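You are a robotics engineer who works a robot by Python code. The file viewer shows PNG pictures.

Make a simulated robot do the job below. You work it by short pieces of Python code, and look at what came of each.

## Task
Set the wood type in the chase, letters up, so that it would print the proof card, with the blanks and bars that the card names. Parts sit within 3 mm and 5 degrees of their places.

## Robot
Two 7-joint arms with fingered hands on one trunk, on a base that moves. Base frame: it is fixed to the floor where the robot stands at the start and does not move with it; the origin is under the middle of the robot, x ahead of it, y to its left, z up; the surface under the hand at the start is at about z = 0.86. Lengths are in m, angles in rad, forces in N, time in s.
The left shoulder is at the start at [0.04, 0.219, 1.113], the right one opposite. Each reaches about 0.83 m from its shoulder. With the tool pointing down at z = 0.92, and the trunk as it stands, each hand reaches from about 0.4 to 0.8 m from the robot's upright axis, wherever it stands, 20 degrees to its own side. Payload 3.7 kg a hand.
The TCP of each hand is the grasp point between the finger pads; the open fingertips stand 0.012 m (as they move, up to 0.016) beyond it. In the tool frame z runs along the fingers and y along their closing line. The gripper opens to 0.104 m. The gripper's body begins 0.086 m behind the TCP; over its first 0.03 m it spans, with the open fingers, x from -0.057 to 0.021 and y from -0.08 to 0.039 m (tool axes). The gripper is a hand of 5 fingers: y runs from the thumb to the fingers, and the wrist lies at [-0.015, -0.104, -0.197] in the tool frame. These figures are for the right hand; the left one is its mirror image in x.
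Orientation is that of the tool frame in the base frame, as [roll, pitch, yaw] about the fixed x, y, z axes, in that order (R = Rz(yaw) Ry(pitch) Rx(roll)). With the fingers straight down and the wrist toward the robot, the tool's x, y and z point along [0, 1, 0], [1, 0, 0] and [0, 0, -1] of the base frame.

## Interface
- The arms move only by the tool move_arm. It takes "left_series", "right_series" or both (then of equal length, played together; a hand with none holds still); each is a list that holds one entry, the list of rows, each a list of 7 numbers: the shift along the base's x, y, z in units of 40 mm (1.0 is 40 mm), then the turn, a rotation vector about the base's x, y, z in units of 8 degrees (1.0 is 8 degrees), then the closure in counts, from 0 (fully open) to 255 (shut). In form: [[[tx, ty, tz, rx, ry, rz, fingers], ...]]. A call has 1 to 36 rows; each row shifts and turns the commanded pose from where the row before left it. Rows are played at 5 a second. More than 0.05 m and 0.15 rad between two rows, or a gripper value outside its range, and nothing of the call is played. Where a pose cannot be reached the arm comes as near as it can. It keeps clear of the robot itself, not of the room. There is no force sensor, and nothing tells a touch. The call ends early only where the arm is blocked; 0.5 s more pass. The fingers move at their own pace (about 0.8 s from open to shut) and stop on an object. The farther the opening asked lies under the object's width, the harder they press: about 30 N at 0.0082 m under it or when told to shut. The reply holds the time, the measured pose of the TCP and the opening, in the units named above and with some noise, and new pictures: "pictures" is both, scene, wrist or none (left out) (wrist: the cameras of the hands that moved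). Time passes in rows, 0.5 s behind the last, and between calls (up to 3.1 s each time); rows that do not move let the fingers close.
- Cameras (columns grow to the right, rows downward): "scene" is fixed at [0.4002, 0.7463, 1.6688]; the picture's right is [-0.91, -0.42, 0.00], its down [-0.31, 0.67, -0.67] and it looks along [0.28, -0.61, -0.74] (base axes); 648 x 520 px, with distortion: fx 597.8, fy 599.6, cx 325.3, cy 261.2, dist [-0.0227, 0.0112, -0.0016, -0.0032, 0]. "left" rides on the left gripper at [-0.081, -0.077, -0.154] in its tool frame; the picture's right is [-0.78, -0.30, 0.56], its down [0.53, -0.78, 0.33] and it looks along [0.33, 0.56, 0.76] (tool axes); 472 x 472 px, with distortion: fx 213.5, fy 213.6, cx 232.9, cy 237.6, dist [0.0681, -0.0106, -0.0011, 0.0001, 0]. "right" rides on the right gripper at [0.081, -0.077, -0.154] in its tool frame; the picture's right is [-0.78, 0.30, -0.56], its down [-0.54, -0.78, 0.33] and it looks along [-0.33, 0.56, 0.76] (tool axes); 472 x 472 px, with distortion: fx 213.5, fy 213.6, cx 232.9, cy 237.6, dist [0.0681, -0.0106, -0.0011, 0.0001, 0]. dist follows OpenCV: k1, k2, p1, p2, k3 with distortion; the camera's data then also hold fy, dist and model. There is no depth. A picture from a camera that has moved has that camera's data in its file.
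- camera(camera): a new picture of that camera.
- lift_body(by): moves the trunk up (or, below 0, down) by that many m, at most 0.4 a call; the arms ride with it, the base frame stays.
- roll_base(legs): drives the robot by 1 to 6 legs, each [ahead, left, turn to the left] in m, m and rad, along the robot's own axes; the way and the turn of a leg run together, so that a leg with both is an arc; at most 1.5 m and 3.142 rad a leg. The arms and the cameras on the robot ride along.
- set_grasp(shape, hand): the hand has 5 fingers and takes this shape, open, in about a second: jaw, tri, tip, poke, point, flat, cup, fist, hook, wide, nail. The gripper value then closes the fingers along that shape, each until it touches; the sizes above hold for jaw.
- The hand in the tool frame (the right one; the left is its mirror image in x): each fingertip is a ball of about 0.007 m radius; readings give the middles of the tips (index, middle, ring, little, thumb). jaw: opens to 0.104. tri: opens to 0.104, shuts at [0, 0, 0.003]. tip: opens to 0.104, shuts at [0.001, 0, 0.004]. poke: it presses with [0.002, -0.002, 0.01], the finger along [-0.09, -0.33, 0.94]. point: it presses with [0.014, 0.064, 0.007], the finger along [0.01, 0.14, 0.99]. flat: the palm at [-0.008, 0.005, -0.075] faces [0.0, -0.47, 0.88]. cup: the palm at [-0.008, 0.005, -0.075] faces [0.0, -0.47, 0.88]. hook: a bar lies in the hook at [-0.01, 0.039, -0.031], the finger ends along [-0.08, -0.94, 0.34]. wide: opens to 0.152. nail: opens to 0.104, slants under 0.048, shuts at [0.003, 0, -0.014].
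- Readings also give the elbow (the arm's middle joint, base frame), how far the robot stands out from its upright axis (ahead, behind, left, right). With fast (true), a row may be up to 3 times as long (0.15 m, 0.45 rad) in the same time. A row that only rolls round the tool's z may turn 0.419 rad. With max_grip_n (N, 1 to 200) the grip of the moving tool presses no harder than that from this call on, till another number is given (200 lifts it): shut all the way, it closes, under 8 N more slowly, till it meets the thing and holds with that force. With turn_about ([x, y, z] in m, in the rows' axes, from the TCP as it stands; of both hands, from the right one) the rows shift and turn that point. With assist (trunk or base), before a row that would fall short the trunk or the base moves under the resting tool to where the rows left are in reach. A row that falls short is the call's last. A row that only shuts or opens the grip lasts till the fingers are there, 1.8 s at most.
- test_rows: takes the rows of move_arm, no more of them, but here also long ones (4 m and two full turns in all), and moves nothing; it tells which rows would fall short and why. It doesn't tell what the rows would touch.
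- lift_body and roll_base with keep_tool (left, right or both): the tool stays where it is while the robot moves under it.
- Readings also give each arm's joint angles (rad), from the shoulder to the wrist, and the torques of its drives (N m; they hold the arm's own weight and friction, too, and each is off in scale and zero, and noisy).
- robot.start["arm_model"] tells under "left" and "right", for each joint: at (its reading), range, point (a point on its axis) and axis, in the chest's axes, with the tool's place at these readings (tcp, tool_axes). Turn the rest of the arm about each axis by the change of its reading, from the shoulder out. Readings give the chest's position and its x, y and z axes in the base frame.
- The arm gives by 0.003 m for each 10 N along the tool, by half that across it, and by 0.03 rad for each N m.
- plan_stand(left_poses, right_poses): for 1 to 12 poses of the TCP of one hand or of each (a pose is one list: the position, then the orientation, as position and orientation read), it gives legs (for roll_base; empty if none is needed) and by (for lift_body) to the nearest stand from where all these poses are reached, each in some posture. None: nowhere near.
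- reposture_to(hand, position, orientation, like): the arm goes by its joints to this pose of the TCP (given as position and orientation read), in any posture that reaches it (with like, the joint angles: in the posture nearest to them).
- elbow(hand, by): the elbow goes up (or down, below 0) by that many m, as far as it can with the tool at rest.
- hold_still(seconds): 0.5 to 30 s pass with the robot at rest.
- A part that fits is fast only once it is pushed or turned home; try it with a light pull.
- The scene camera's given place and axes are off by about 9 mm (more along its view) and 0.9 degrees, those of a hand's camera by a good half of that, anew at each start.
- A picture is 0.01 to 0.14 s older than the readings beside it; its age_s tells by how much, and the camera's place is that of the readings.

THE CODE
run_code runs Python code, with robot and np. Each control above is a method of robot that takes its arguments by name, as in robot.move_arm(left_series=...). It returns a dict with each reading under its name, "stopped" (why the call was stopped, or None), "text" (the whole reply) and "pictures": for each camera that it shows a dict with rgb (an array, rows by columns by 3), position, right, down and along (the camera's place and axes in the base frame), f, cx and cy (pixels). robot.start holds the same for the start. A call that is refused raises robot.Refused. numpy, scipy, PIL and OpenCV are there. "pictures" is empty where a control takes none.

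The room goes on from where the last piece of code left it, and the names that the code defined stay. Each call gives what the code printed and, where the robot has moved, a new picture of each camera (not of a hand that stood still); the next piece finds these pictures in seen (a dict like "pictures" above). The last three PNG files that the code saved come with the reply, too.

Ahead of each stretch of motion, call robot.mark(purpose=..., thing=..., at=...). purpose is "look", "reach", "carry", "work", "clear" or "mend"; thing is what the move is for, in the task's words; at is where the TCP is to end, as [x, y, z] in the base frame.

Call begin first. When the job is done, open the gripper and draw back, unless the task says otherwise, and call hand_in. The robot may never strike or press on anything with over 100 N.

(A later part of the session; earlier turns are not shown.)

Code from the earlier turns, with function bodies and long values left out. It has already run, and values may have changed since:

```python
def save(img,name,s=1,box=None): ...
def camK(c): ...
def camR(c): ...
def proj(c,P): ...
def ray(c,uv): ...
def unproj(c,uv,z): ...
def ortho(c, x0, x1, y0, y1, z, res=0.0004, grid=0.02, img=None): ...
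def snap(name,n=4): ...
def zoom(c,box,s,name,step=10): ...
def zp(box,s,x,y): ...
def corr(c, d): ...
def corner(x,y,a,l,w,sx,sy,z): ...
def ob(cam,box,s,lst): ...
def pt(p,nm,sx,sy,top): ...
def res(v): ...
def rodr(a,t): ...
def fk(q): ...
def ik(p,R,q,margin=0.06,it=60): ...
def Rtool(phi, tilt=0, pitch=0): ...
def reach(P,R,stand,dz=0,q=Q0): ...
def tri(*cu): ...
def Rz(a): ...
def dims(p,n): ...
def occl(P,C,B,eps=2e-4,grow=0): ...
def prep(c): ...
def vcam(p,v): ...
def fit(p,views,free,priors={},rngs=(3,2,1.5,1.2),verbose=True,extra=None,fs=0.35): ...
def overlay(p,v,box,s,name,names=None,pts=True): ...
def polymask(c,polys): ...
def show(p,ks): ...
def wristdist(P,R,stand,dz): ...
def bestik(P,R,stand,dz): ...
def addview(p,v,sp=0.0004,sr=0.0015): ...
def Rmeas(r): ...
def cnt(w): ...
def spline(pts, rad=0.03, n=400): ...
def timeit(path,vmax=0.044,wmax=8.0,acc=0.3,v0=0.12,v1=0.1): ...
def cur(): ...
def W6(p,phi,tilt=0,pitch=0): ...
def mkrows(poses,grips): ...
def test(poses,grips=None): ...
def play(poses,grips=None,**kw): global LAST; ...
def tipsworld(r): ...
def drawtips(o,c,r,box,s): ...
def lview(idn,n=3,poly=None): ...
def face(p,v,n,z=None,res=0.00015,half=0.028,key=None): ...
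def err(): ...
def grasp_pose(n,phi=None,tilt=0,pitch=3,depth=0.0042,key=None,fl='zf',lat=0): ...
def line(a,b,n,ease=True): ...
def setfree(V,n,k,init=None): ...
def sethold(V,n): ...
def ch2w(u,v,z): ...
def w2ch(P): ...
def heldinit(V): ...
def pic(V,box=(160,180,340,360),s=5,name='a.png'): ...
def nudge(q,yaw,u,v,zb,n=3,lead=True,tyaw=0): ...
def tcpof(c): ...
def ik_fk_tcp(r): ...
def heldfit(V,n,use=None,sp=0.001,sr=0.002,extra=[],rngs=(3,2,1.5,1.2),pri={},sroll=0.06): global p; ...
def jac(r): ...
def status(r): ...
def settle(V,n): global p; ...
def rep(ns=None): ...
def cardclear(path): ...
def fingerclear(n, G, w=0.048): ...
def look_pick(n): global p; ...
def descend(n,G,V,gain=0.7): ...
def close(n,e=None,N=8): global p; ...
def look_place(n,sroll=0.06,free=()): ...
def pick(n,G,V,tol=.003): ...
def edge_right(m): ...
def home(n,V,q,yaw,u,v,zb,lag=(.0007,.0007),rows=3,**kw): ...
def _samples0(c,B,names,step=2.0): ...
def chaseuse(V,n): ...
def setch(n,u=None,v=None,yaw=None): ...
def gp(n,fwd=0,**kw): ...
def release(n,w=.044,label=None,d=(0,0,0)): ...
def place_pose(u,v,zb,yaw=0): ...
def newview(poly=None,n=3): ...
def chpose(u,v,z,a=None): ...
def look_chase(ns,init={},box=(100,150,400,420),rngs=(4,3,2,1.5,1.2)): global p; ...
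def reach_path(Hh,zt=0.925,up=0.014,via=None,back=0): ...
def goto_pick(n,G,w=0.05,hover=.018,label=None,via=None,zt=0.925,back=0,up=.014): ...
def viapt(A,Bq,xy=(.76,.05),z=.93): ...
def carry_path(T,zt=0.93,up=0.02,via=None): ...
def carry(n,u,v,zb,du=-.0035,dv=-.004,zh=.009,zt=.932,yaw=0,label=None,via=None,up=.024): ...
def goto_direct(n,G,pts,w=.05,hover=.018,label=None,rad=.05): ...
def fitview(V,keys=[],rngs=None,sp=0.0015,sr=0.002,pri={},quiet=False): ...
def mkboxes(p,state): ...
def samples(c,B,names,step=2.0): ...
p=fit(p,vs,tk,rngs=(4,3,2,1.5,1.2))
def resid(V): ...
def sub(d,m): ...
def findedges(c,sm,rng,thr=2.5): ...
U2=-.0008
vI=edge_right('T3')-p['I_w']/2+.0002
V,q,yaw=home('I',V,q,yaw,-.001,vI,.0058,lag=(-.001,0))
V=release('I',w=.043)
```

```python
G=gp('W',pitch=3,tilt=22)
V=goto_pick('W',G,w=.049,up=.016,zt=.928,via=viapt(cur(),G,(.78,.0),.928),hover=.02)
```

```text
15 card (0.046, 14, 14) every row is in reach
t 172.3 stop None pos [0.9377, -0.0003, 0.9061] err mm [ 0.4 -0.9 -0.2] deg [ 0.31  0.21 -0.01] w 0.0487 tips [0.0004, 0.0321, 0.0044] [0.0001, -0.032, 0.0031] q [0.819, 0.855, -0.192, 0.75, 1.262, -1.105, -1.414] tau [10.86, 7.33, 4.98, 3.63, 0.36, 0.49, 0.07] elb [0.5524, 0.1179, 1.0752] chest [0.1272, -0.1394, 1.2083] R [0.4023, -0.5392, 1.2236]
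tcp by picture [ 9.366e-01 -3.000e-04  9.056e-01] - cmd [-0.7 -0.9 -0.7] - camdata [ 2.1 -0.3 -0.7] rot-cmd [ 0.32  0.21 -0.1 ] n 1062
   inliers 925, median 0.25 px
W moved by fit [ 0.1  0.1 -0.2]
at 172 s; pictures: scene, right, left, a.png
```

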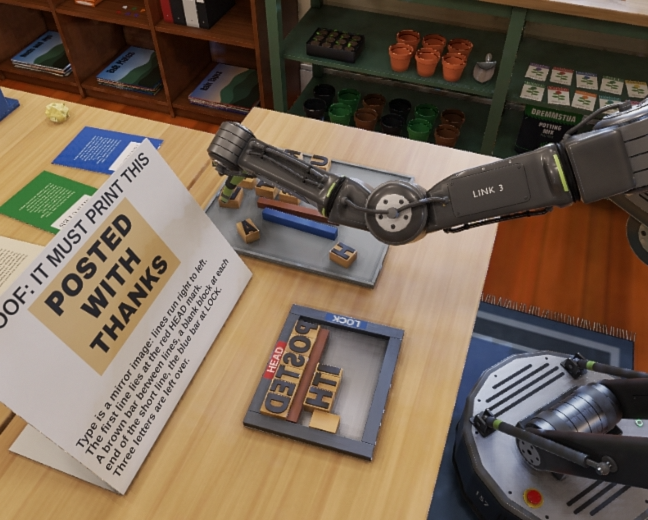

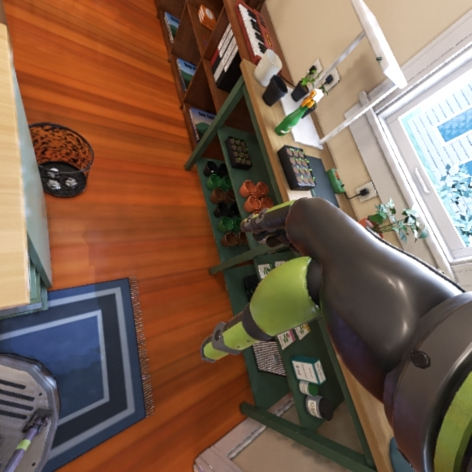

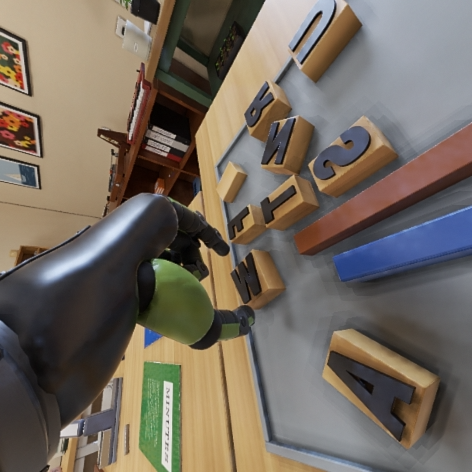

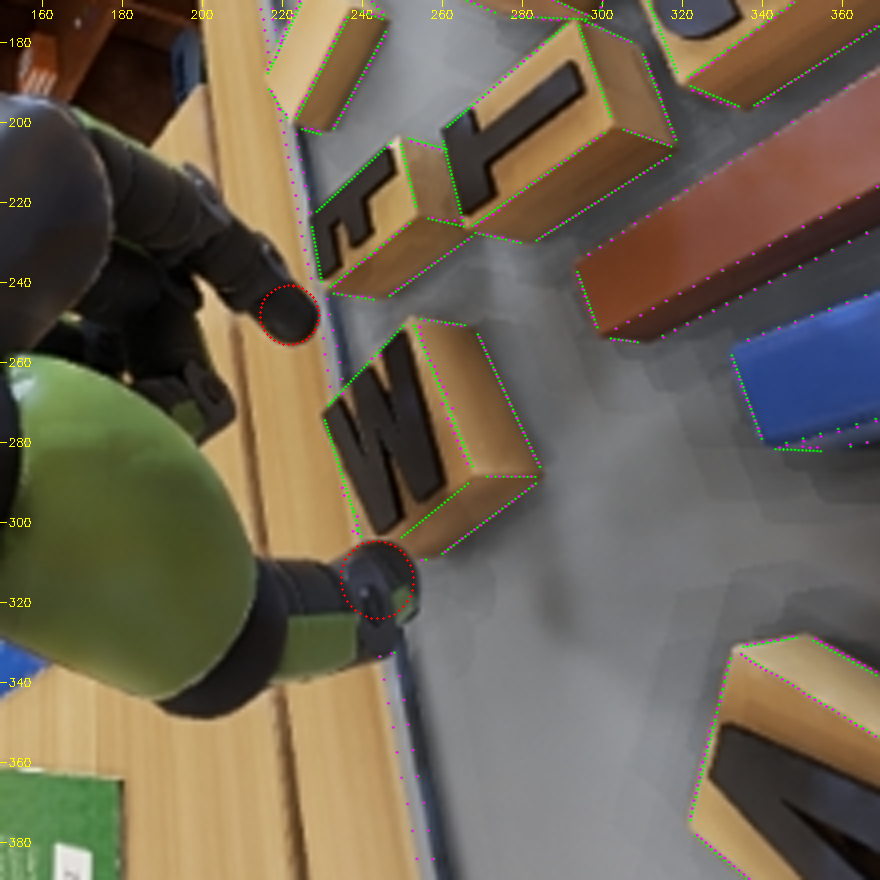

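```python
V=pick('W',gp('W',pitch=3,tilt=22),V); pic(V,name='c.png')
vW=edge_right('I')-p['W_w']/2+.0005
V,q,yaw=carry('W',-.0015,vW,.006,du=-.004,dv=-.006,zh=.011,via=(.78,.0),zt=.935); print(vW)
```

```text
t 173.5 stop None pos [0.9372, 0.0016, 0.8864] err mm [-0.6  0.2 -0.4] deg [0.31 0.21 0.19] w 0.0487 tips [0.0004, 0.0321, 0.0044] [0.0001, -0.032, 0.0031] q [0.815, 0.834, -0.183, 0.691, 1.272, -1.077, -1.471] tau [10.83, 7.83, 4.4, 3.72, 0.45, 0.55, 0.0] elb [0.5525, 0.1115, 1.0683] chest [0.1273, -0.1395, 1.2083] R [0.4024, -0.5393, 1.2235]
tcp by picture [0.9373 0.0017 0.886 ] - cmd [-0.6  0.4 -0.8] - camdata [ 2.5 -0.6  1. ] rot-cmd [0.23 0.28 0.07] n 1108
   inliers 954, median 0.25 px
off the grasp pose (tool x,y; up) mm [ 0.2 -1.  -0.3]
t 174.8 stop None pos [0.9372, 0.002, 0.8863] err mm [-0.6  0.6 -0.5] deg [0.31 0.21 0.19] w 0.0342 tips [-0.0001, 0.0237, 0.0036] [0.0009, -0.0254, 0.0032] q [0.815, 0.834, -0.183, 0.691, 1.272, -1.077, -1.471] tau [10.99, 7.34, 4.93, 4.05, 0.47, 0.59, 0.06] elb [0.5525, 0.1115, 1.0683] chest [0.1273, -0.1395, 1.2083] R [0.4025, -0.5393, 1.2235]
tcp by picture [0.9373 0.0022 0.886 ] - cmd [-0.5  0.8 -0.8] - camdata [ 2.6 -0.6  1. ] rot-cmd [0.27 0.28 0.1 ] n 1055
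   inliers 915, median 0.26 px
held W [-2.8 -0.4 10.6]
yaw to hand -0.3
15 card (0.041, 0, 14) every row is in reach [ 7.8 21.8  2.6]
t 179.0 stop None pos [0.5955, 0.2553, 0.8928] err mm [ 0.2 -0.6 -1. ] deg [-0.05  0.13 -0.45] w 0.0336 tips [-0.0001, 0.0237, 0.0036] [0.0009, -0.0254, 0.0032] q [-0.717, 0.405, 0.986, 2.264, 0.333, -1.365, 0.185] tau [-3.0, 5.23, 6.1, 3.43, -0.77, 0.74, 0.02] elb [0.2154, 0.2341, 0.982] chest [0.1243, -0.1388, 1.2085] R [0.4022, -0.5398, 1.2274]
tcp by picture [0.5957 0.2553 0.8929] - cmd [ 0.4 -0.6 -0.9] - camdata [0.7 0.6 0.1] rot-cmd [ 0.13  0.16 -0.41] n 417
   inliers 350, median 0.20 px
held W [-3.4 -0.8 10.4]
in chase u,v,foot mm [ -5.58 -34.89  10.05] yaw -0.5 pitch -0.0 roll -1.0 sd [ 0.3  0.5  0.5 10.  10.2 13.1]
-0.027696846752853554
at 179 s; pictures: scene, right, left, c.png, a.png
```

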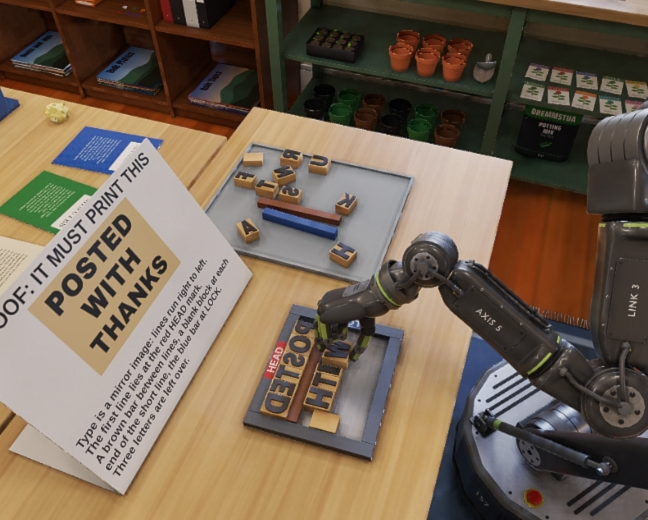

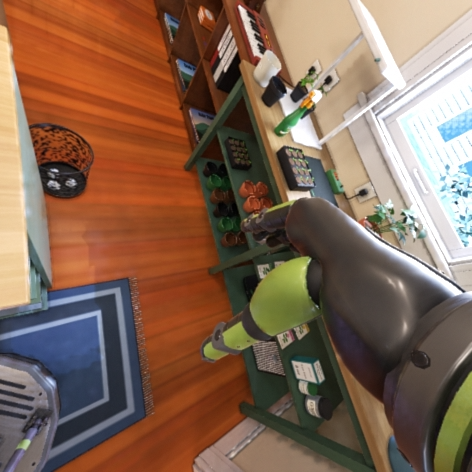

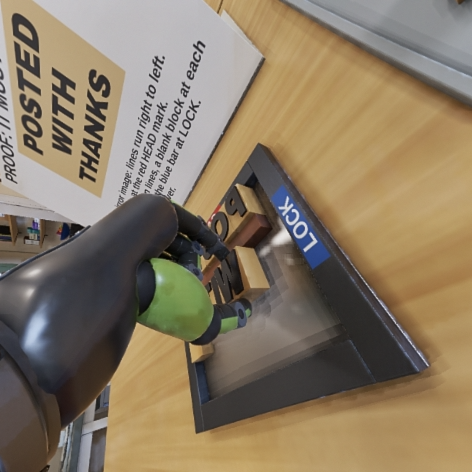

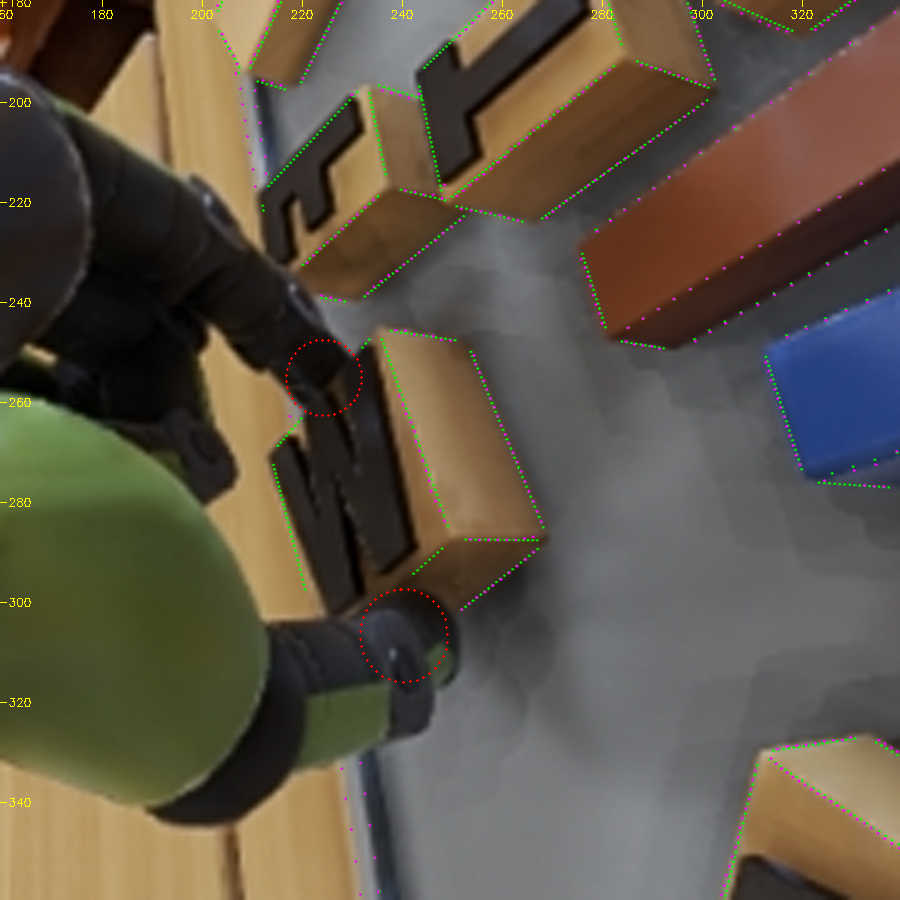

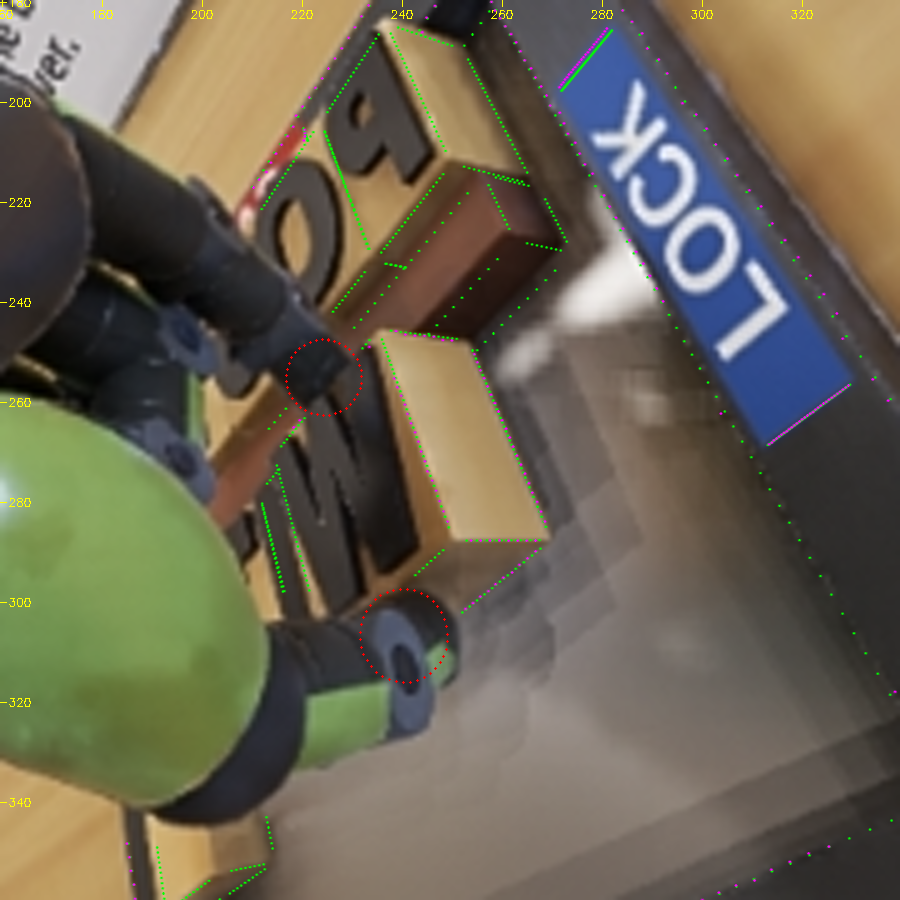

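```python
V,q,yaw=home('W',V,q,yaw,-.001,vW,.0065,lag=(-.0005,.0005))
```

```text
t 179.8 stop None pos [0.6005, 0.2617, 0.891] err mm [ 1.7 -1.8  1.1] deg [-0.1   0.07 -0.36] w 0.0333 tips [-0.0001, 0.0237, 0.0036] [0.0009, -0.0254, 0.0032] q [-0.714, 0.412, 0.991, 2.231, 0.34, -1.34, 0.175] tau [-2.89, 5.67, 5.63, 2.29, -0.69, 0.57, -0.02] elb [0.216, 0.2373, 0.9774] chest [0.124, -0.1391, 1.2085] R [0.4019, -0.54, 1.2274]
tcp by picture [0.6004 0.262  0.8899] - cmd [ 1.6 -1.5  0.1] - camdata [ 1.3 -0.6  0.1] rot-cmd [ 0.1   0.04 -0.41] n 387
   inliers 303, median 0.18 px
held W [-3.6 -0.9 10.3]
in chase u,v,foot mm [ -0.16 -29.13   7.03] yaw -0.4 pitch -0.3 roll -2.0 sd [ 0.3  0.5  0.5  9.9 10.2 13.5]
at 180 s; pictures: scene, left, a.png
```

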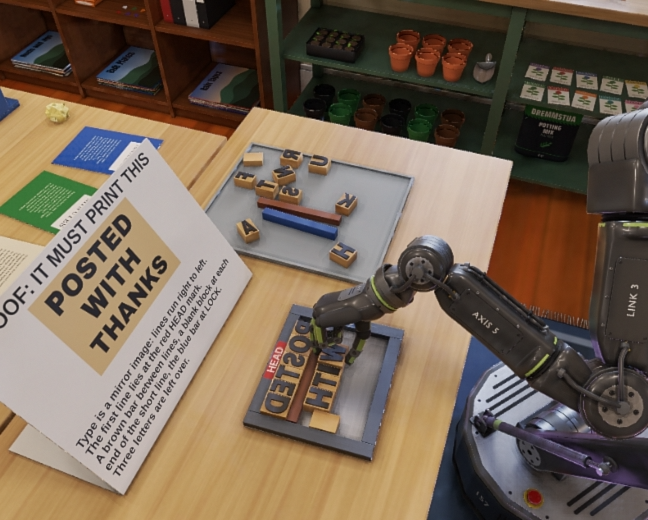

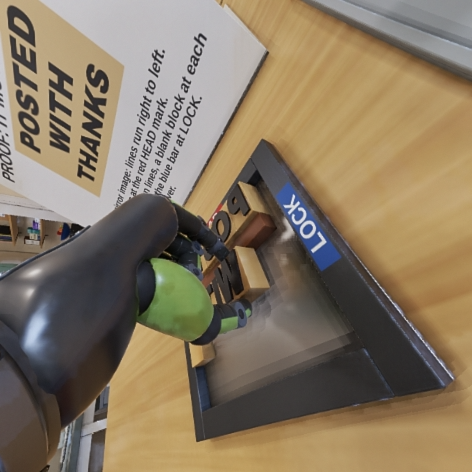

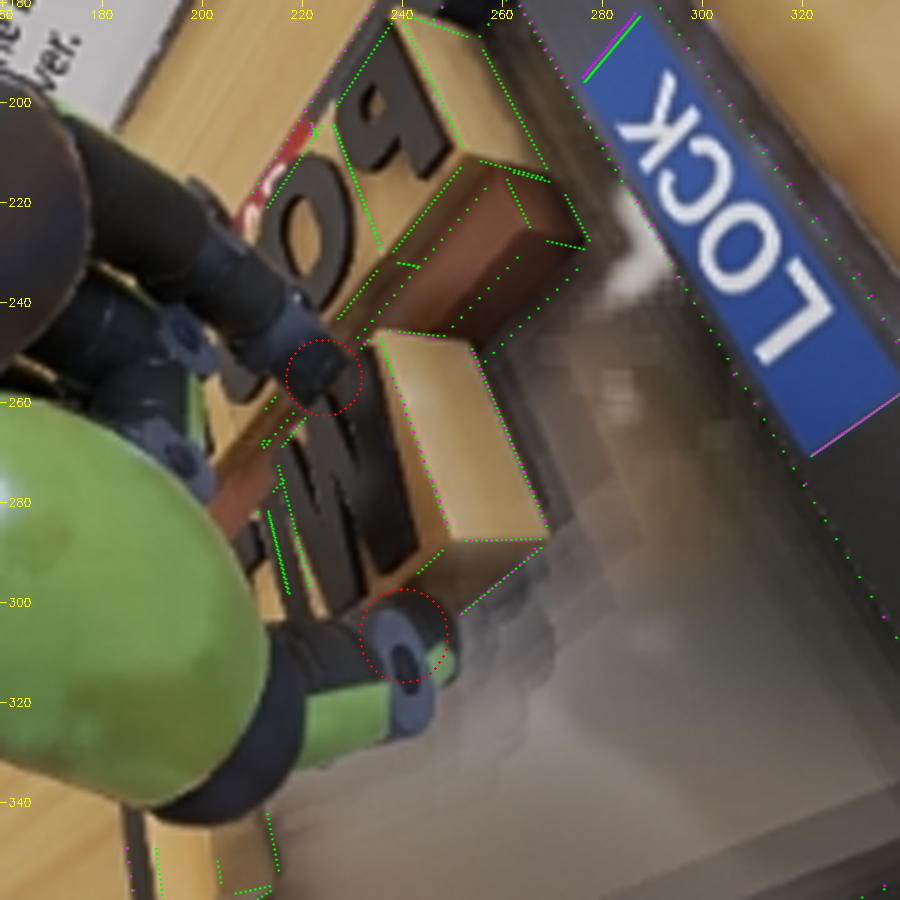

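```python
V=release('W',w=.043,d=(-.0005,.0014,-.001)); pic(V,name='b.png')
for tl,pt_ in((0,3),(-10,3),(-15,3),(-20,3),(-15,4.5),(-25,3)):
    G=gp('B2',pitch=pt_,tilt=tl); path=reach_path(G+[0,0,.023,0,0,0],zt=.928,up=.016)
    print(tl,pt_,round(wristdist(G[:3],Rtool(*G[3:]),(.126,-.139,-35),.09),3),cardclear(path),test(np.vstack([path,G]))['text'].split('\n')[0][:200])
```

```text
t 180.4 stop None pos [0.5993, 0.2635, 0.8905] err mm [ 1.2 -1.3  1.6] deg [ 0.04 -0.13 -0.5 ] w 0.0333 tips [-0.0001, 0.0237, 0.0036] [-0.0011, -0.0256, 0.0034] q [-0.717, 0.407, 0.997, 2.231, 0.344, -1.33, 0.171] tau [-4.8, 3.8, 6.27, 0.96, -0.97, 0.03, -0.15] elb [0.2128, 0.2331, 0.9814] chest [0.124, -0.1396, 1.2091] R [0.4019, -0.5401, 1.2277]
t 181.7 stop None pos [0.5981, 0.2641, 0.8896] err mm [ 0.  -0.7  0.7] deg [ 0.07  0.04 -0.38] w 0.0435 tips [0.0, 0.0285, 0.005] [-0.0009, -0.0301, 0.0027] q [-0.719, 0.405, 0.997, 2.229, 0.342, -1.33, 0.169] tau [-3.03, 5.04, 5.29, 2.25, -0.5, 0.58, 0.05] elb [0.2121, 0.2374, 0.9823] chest [0.1237, -0.1384, 1.2088] R [0.4002, -0.5402, 1.227]
tcp by picture [0.5987 0.2648 0.8891] - cmd [0.6 0.  0.2] - camdata [0.3 0.9 0.4] rot-cmd [ 0.21 -0.06 -0.36] n 394
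   inliers 317, median 0.22 px
W u -0.7 (19.2..-20.6) v -27.9 (-7.8..-47.9) yaw -0.7
0 3 0.641 (0.068, 6, 0) every row is in reach
-10 3 0.626 (0.068, 6, 0) every row is in reach
-15 3 0.619 (0.068, 6, 0) every row is in reach
-20 3 0.613 (0.068, 6, 0) every row is in reach
-15 4.5 0.617 (0.068, 6, 0) every row is in reach
-25 3 0.608 (0.068, 6, 0) every row is in reach
at 182 s; pictures: scene, left, a.png, b.png
```

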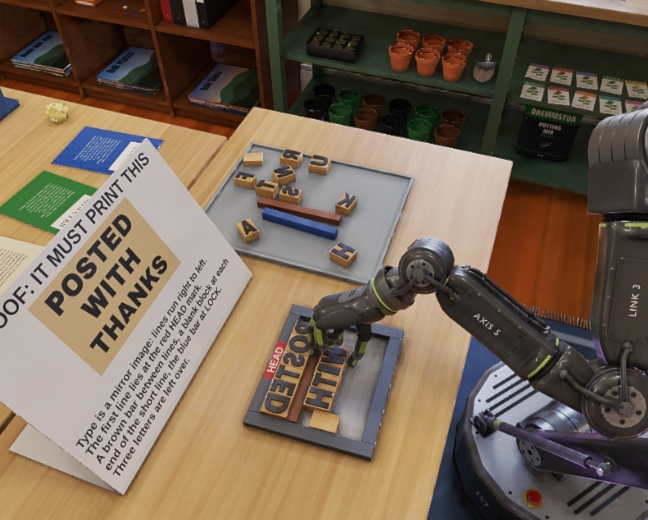

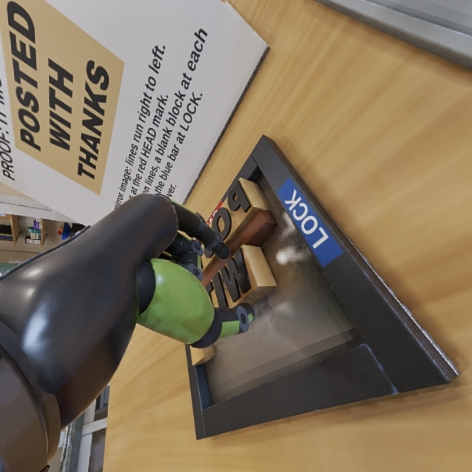

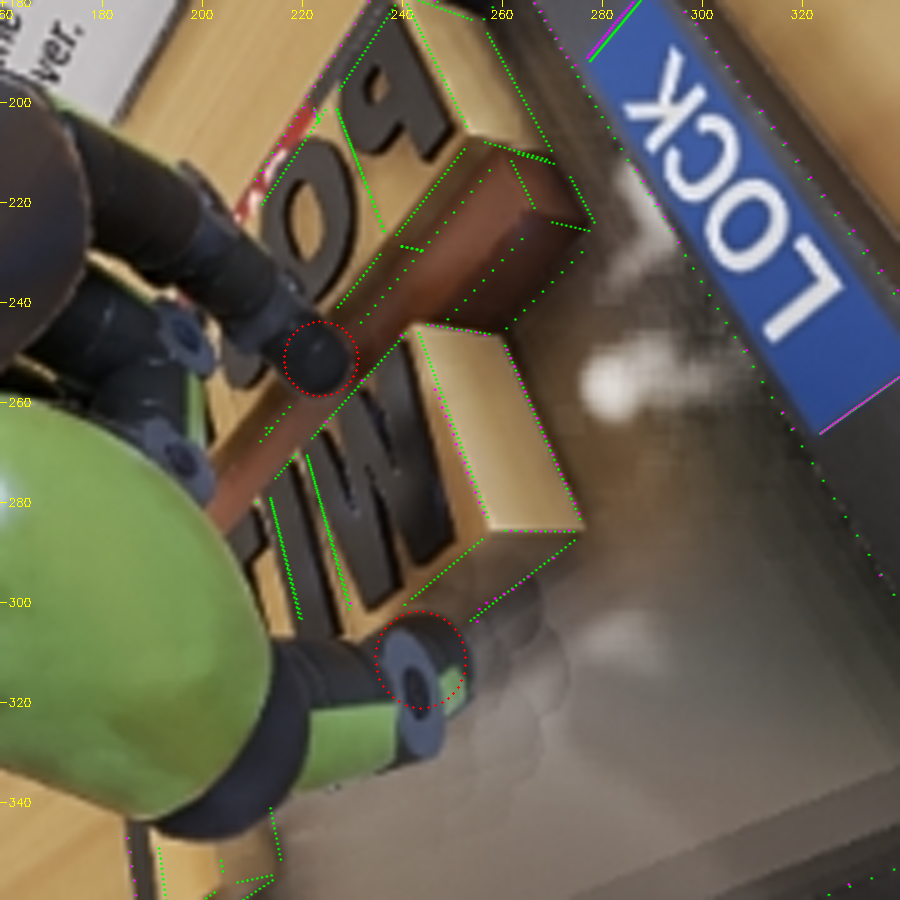

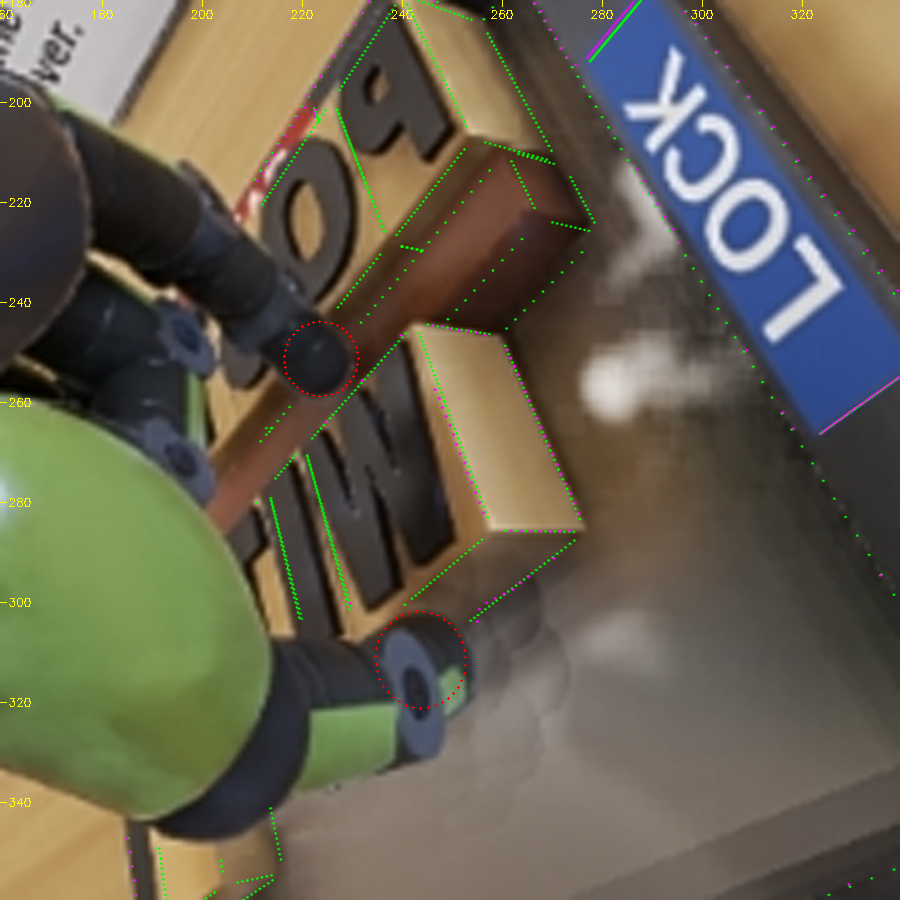

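```python
G=gp('B2',pitch=2.5,tilt=-7,depth=.0016)
V=goto_pick('B2',G,w=.05,up=.016,zt=.928,hover=.024,label='blank block')
```

```text
16 card (0.068, 6, 0) every row is in reach
t 186.1 stop None pos [0.9564, -0.1263, 0.9046] err mm [-1.2 -1.2 -0.2] deg [ 0.06  0.29 -0.06] w 0.0502 tips [0.0001, 0.0318, 0.0053] [0.0004, -0.0328, 0.0029] q [1.021, 0.4, -0.154, 0.689, -0.127, -1.194, 0.962] tau [15.45, 3.11, 2.29, 4.9, -0.65, 0.56, -0.01] elb [0.5624, -0.034, 1.0673] chest [0.1271, -0.1409, 1.2095] R [0.4017, -0.5404, 1.2224]
tcp by picture [ 0.9577 -0.126   0.9051] - cmd [ 0.1 -0.8  0.3] - camdata [-0.1 -0.4  0.5] rot-cmd [ 0.04  0.42 -0.07] n 531
   inliers 444, median 0.24 px
B2 moved by fit [ 0.1 -0.6 -0.4]
at 186 s; pictures: scene, right, left, a.png
```

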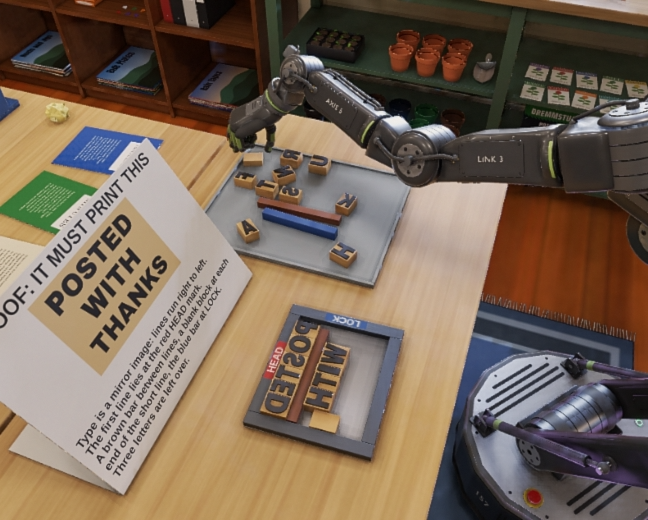

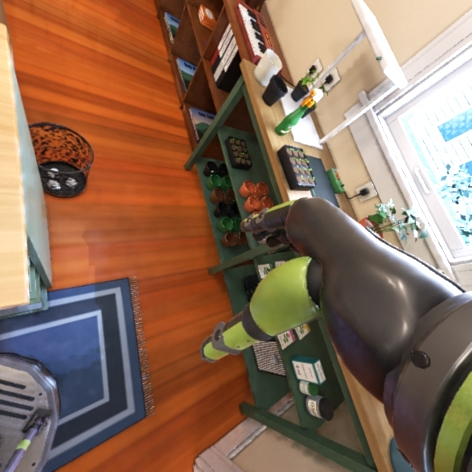

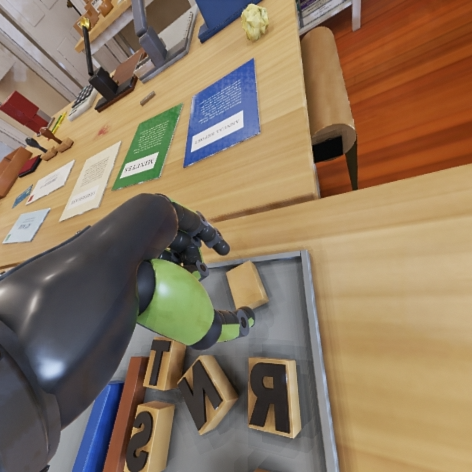

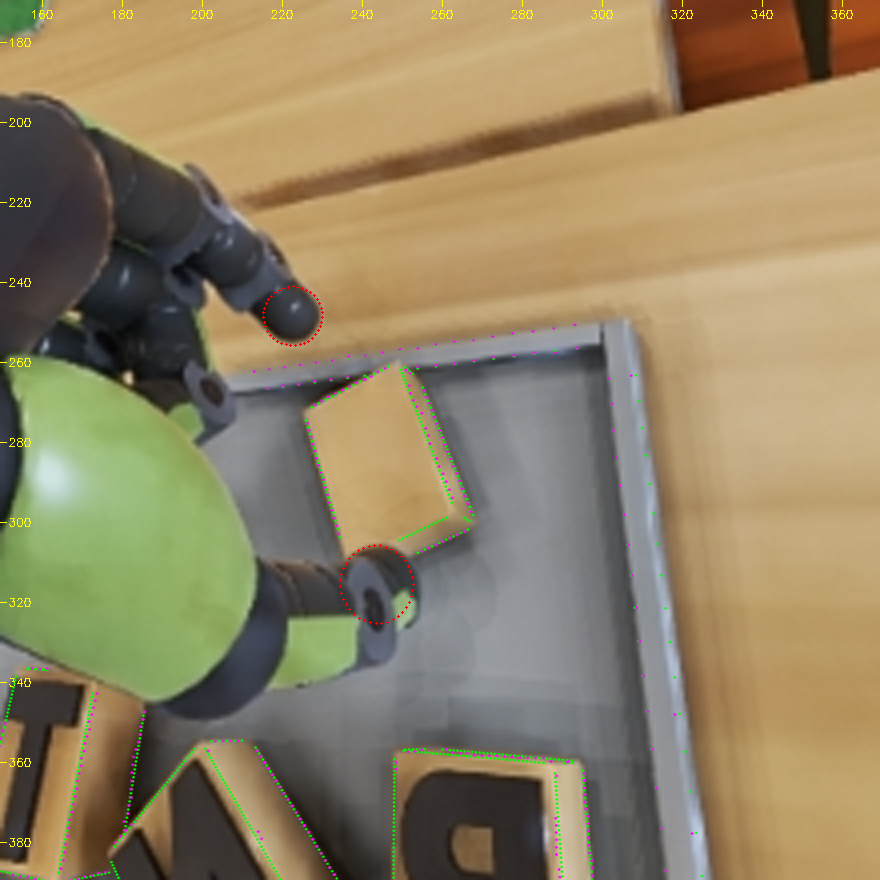

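```python
V=pick('B2',gp('B2',pitch=3,tilt=-7,depth=.0013),V); pic(V,name='c.png')
vB2=edge_right('W')-p['B_w']/2
V,q,yaw=carry('B2',-.0205,vB2,0,du=0,dv=-.006,zh=.005,label='blank block',up=.028,zt=.935); print(vB2)
```

```text
t 187.0 stop None pos [0.9585, -0.1243, 0.8802] err mm [ 1.   0.9 -0.6] deg [-0.01  0.3  -0.17] w 0.0502 tips [0.0001, 0.0318, 0.0053] [0.0004, -0.0328, 0.0029] q [1.011, 0.391, -0.159, 0.627, -0.138, -1.114, 0.981] tau [15.18, 2.05, 2.13, 5.26, -0.7, 0.55, 0.02] elb [0.5623, -0.0352, 1.0614] chest [0.1271, -0.1409, 1.2095] R [0.4018, -0.5404, 1.2224]
tcp by picture [ 0.9594 -0.1252  0.8811] - cmd [ 1.9 -0.   0.3] - camdata [ 2.  -0.4  0.3] rot-cmd [ 0.11  0.28 -0.24] n 574
   inliers 482, median 0.23 px
off the grasp pose (tool x,y; up) mm [-0.3  1.9  0. ]
t 192.1 stop None pos [0.9589, -0.1238, 0.8802] err mm [ 1.4  1.4 -0.6] deg [-0.06  0.27 -0.51] w 0.0403 tips [-0.0013, 0.0297, 0.0032] [0.0017, -0.0253, 0.0033] q [1.009, 0.393, -0.159, 0.628, -0.136, -1.112, 0.976] tau [14.6, 1.43, 2.13, 4.84, -0.25, 0.3, 0.07] elb [0.5622, -0.0335, 1.064] chest [0.1275, -0.1407, 1.2095] R [0.4021, -0.5401, 1.2224]
tcp by picture [ 0.96   -0.1246  0.8811] - cmd [2.5 0.5 0.2] - camdata [ 1.4  0.3 -0.7] rot-cmd [ 0.12  0.25 -0.49] n 517
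   inliers 421, median 0.25 px
held B2 [ 0.6 -1.1  8.9]
yaw to hand 2.0
17 card (0.09, 7, 6) every row is in reach [ 5.1 -6.8  2.8]
t 198.9 stop None pos [0.587, 0.2228, 0.8831] err mm [1.5 0.8 0.2] deg [-0.04  0.04 -0.13] w 0.0354 tips [-0.0007, 0.0242, 0.0038] [0.0025, -0.0266, 0.0032] q [-0.586, 0.265, 1.229, 2.142, 0.873, -1.349, -0.016] tau [-3.18, 5.65, 5.18, 3.49, -0.1, 0.87, -0.01] elb [0.2069, 0.1938, 0.9464] chest [0.1252, -0.1391, 1.2068] R [0.4012, -0.5399, 1.2264]
tcp by picture [0.588  0.2235 0.8825] - cmd [ 2.6  1.5 -0.4] - camdata [ 0.8  1.7 -0.6] rot-cmd [ 0.14  0.07 -0.11] n 466
   inliers 398, median 0.18 px
held B2 [ 0.1 -1.3  9. ]
in chase u,v,foot mm [-17.97 -67.12   4.57] yaw 1.1 pitch 0.1 roll -1.8 sd [ 0.4  0.3  0.5 13.9 11.8 26.4]
-0.06188077374173001
at 199 s; pictures: scene, right, left, c.png, a.png
```

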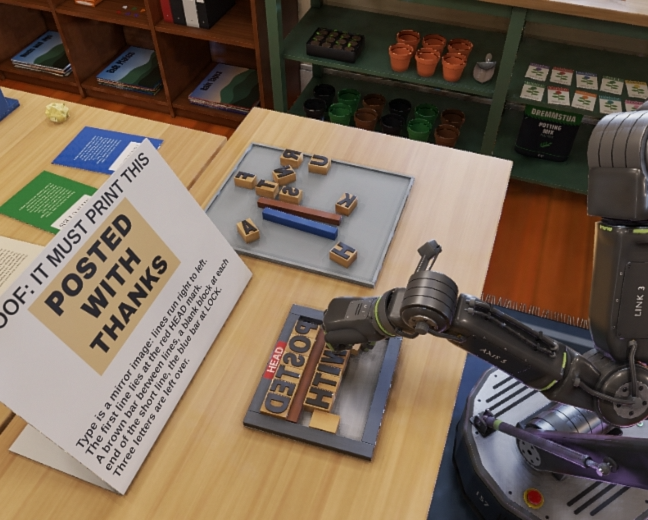

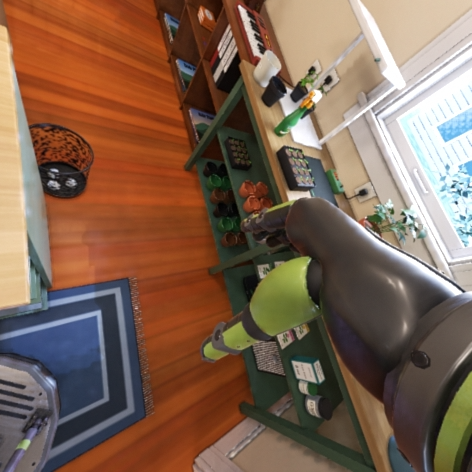

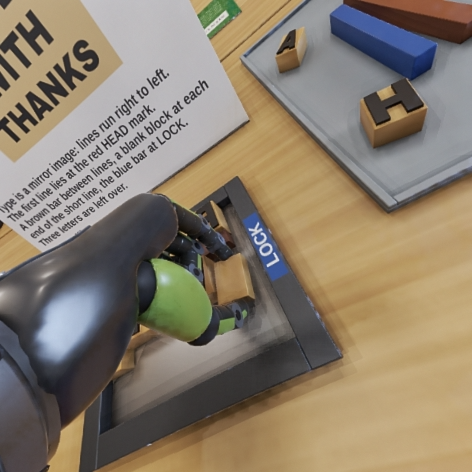

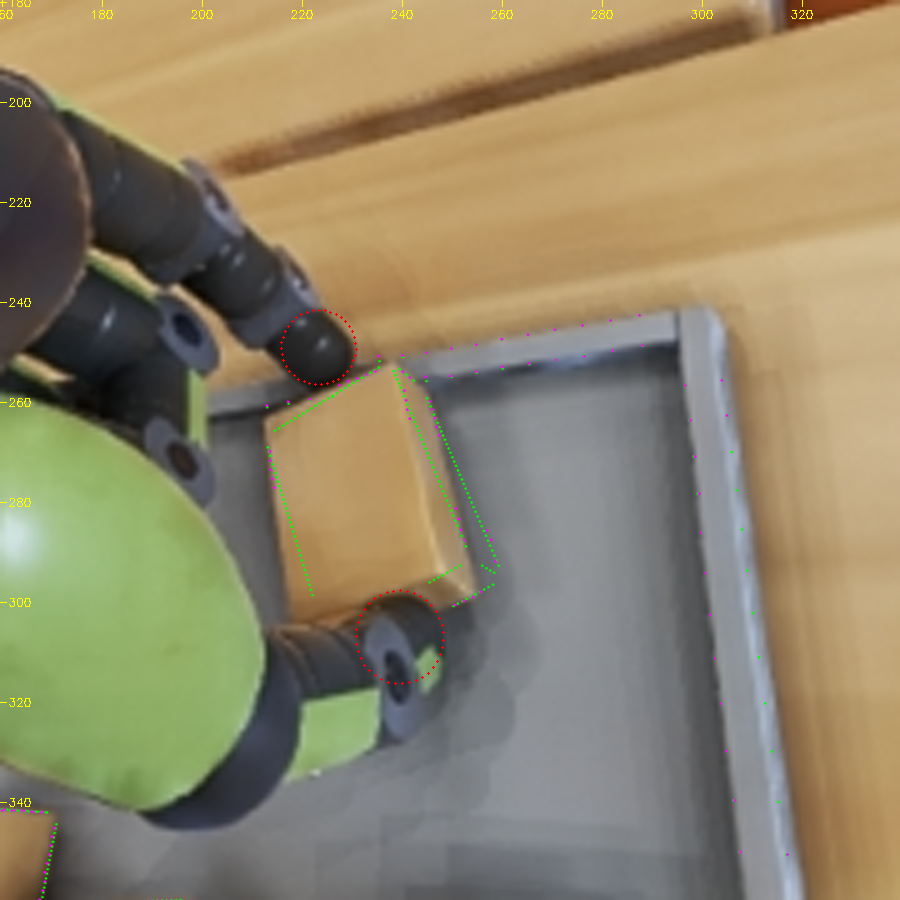

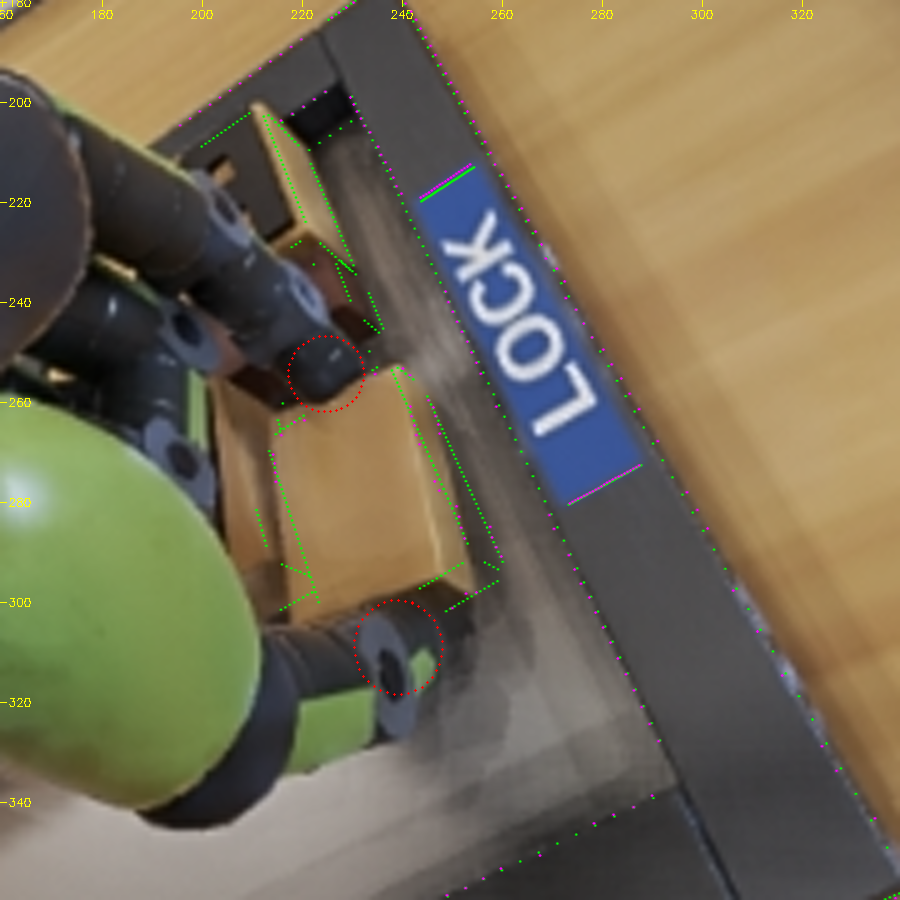

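```python
def refit_held(V,n,dyaws=(-14,-10,-6,0,6),dxs=(-.002,0,.002,.004)):
    global p
    k=n+'h'; ks=[k+s for s in('_x','_y','_z','_a','_p','_r')]; base=[p[x] for x in ks]; u0=V['use']; V['use']=[n]; best=None
    for dy in dyaws:
        for dx in dxs:
            pp=dict(p); pp[ks[3]]+=np.radians(dy); s=V['R'][:,0]*dx; pp[ks[0]]+=s[0]; pp[ks[1]]+=s[1]
            pr={ks[0]:(pp[ks[0]],.002),ks[1]:(pp[ks[1]],.002),ks[2]:(pp[ks[2]],.0005),ks[3]:(pp[ks[3]],.06),ks[4]:(0,.02),ks[5]:(0,.04)}
            pp=fit(pp,[V],ks,pr,rngs=(3,2,1.5,1.2),verbose=False); sc=(np.abs(V['e']['off'])<.5).sum()
            if best is None or sc>best[0]: best=(sc,pp,V['e'])
    p=best[1]; V['e']=best[2]; V['use']=u0; sethold(V,n); q=w2ch([p[x] for x in ks[:3]]); q[2]-=dims(p,n)[2]/2
    yaw=(np.degrees(p[ks[3]]-p['c_a'])+45)%90-45; print(best[0],'in chase',(q*1000).round(2),'yaw %.1f pitch %.1f roll %.1f'%(yaw,np.degrees(p[ks[4]]),np.degrees(p[ks[5]]))); return q,yaw
q,yaw=refit_held(V,'B2'); pic(V,(190,215,290,335),8)
```

```text
held B2 [ 2.4 -0.3  8.8]
65 in chase [-16.86 -64.86   4.63] yaw -9.6 pitch 0.2 roll 2.6
at 199 s; pictures: a.png
```

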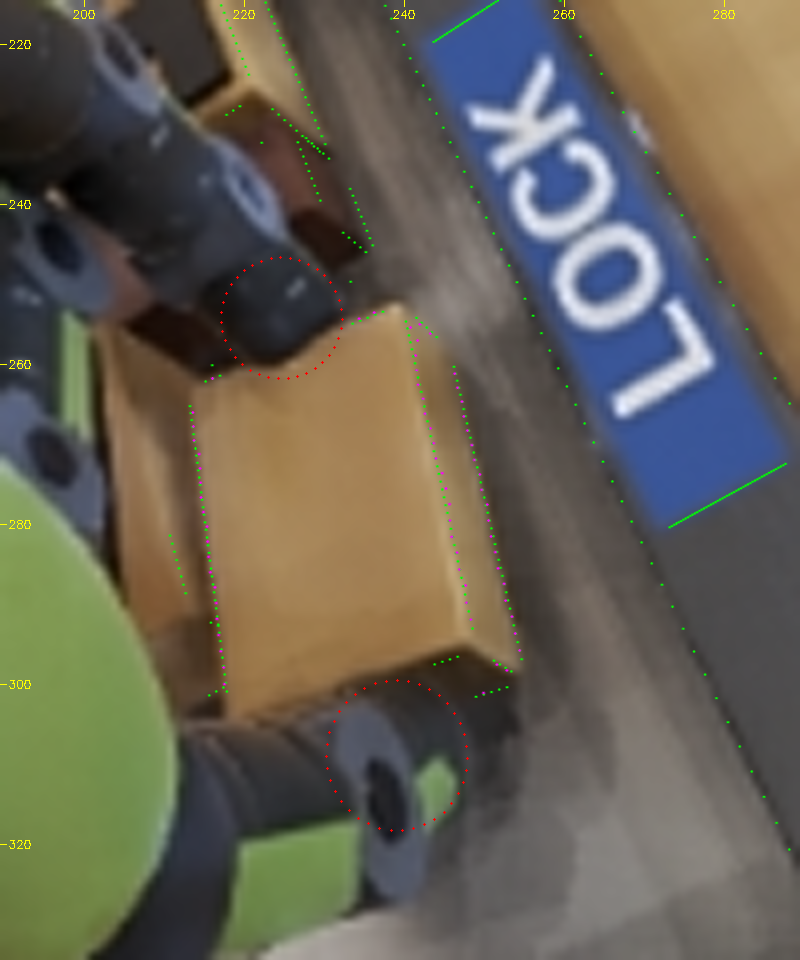

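```python
V,q,yaw=home('B2',V,q,yaw-.4,-.020,vB2,.0012,lag=(-.0015,-.0003),rows=4); q,yaw=refit_held(V,'B2',(-2,0,2),(0,)); pic(V,(190,215,290,335),8)
```

```text
t 200.1 stop None pos [0.5844, 0.226, 0.8799] err mm [1.3 0.5 0.8] deg [-0.3   0.09 -0.19] w 0.0354 tips [-0.0007, 0.0242, 0.0038] [0.0025, -0.0266, 0.0032] q [-0.548, 0.216, 1.213, 2.194, 0.719, -1.367, 0.134] tau [-4.01, 6.01, 5.59, 3.06, -0.32, 0.79, -0.12] elb [0.204, 0.1764, 0.9368] chest [0.1253, -0.1394, 1.2068] R [0.4012, -0.5402, 1.2263]
tcp by picture [0.5854 0.226  0.8799] - cmd [2.3 0.4 0.8] - camdata [ 0.9  0.8 -1.7] rot-cmd [-0.09  0.01 -0.1 ] n 416
   inliers 369, median 0.19 px
held B2 [ 2.1 -0.3  8.8]
in chase u,v,foot mm [-19.39 -62.42   1.97] yaw -0.1 pitch 0.1 roll 2.8 sd [ 0.4  0.3  0.5 10.6 11.6 17.5]
held B2 [ 2.  -0.4  8.7]
57 in chase [-19.41 -62.48   2.01] yaw -0.3 pitch -0.1 roll 2.2
at 200 s; pictures: scene, left, a.png
```

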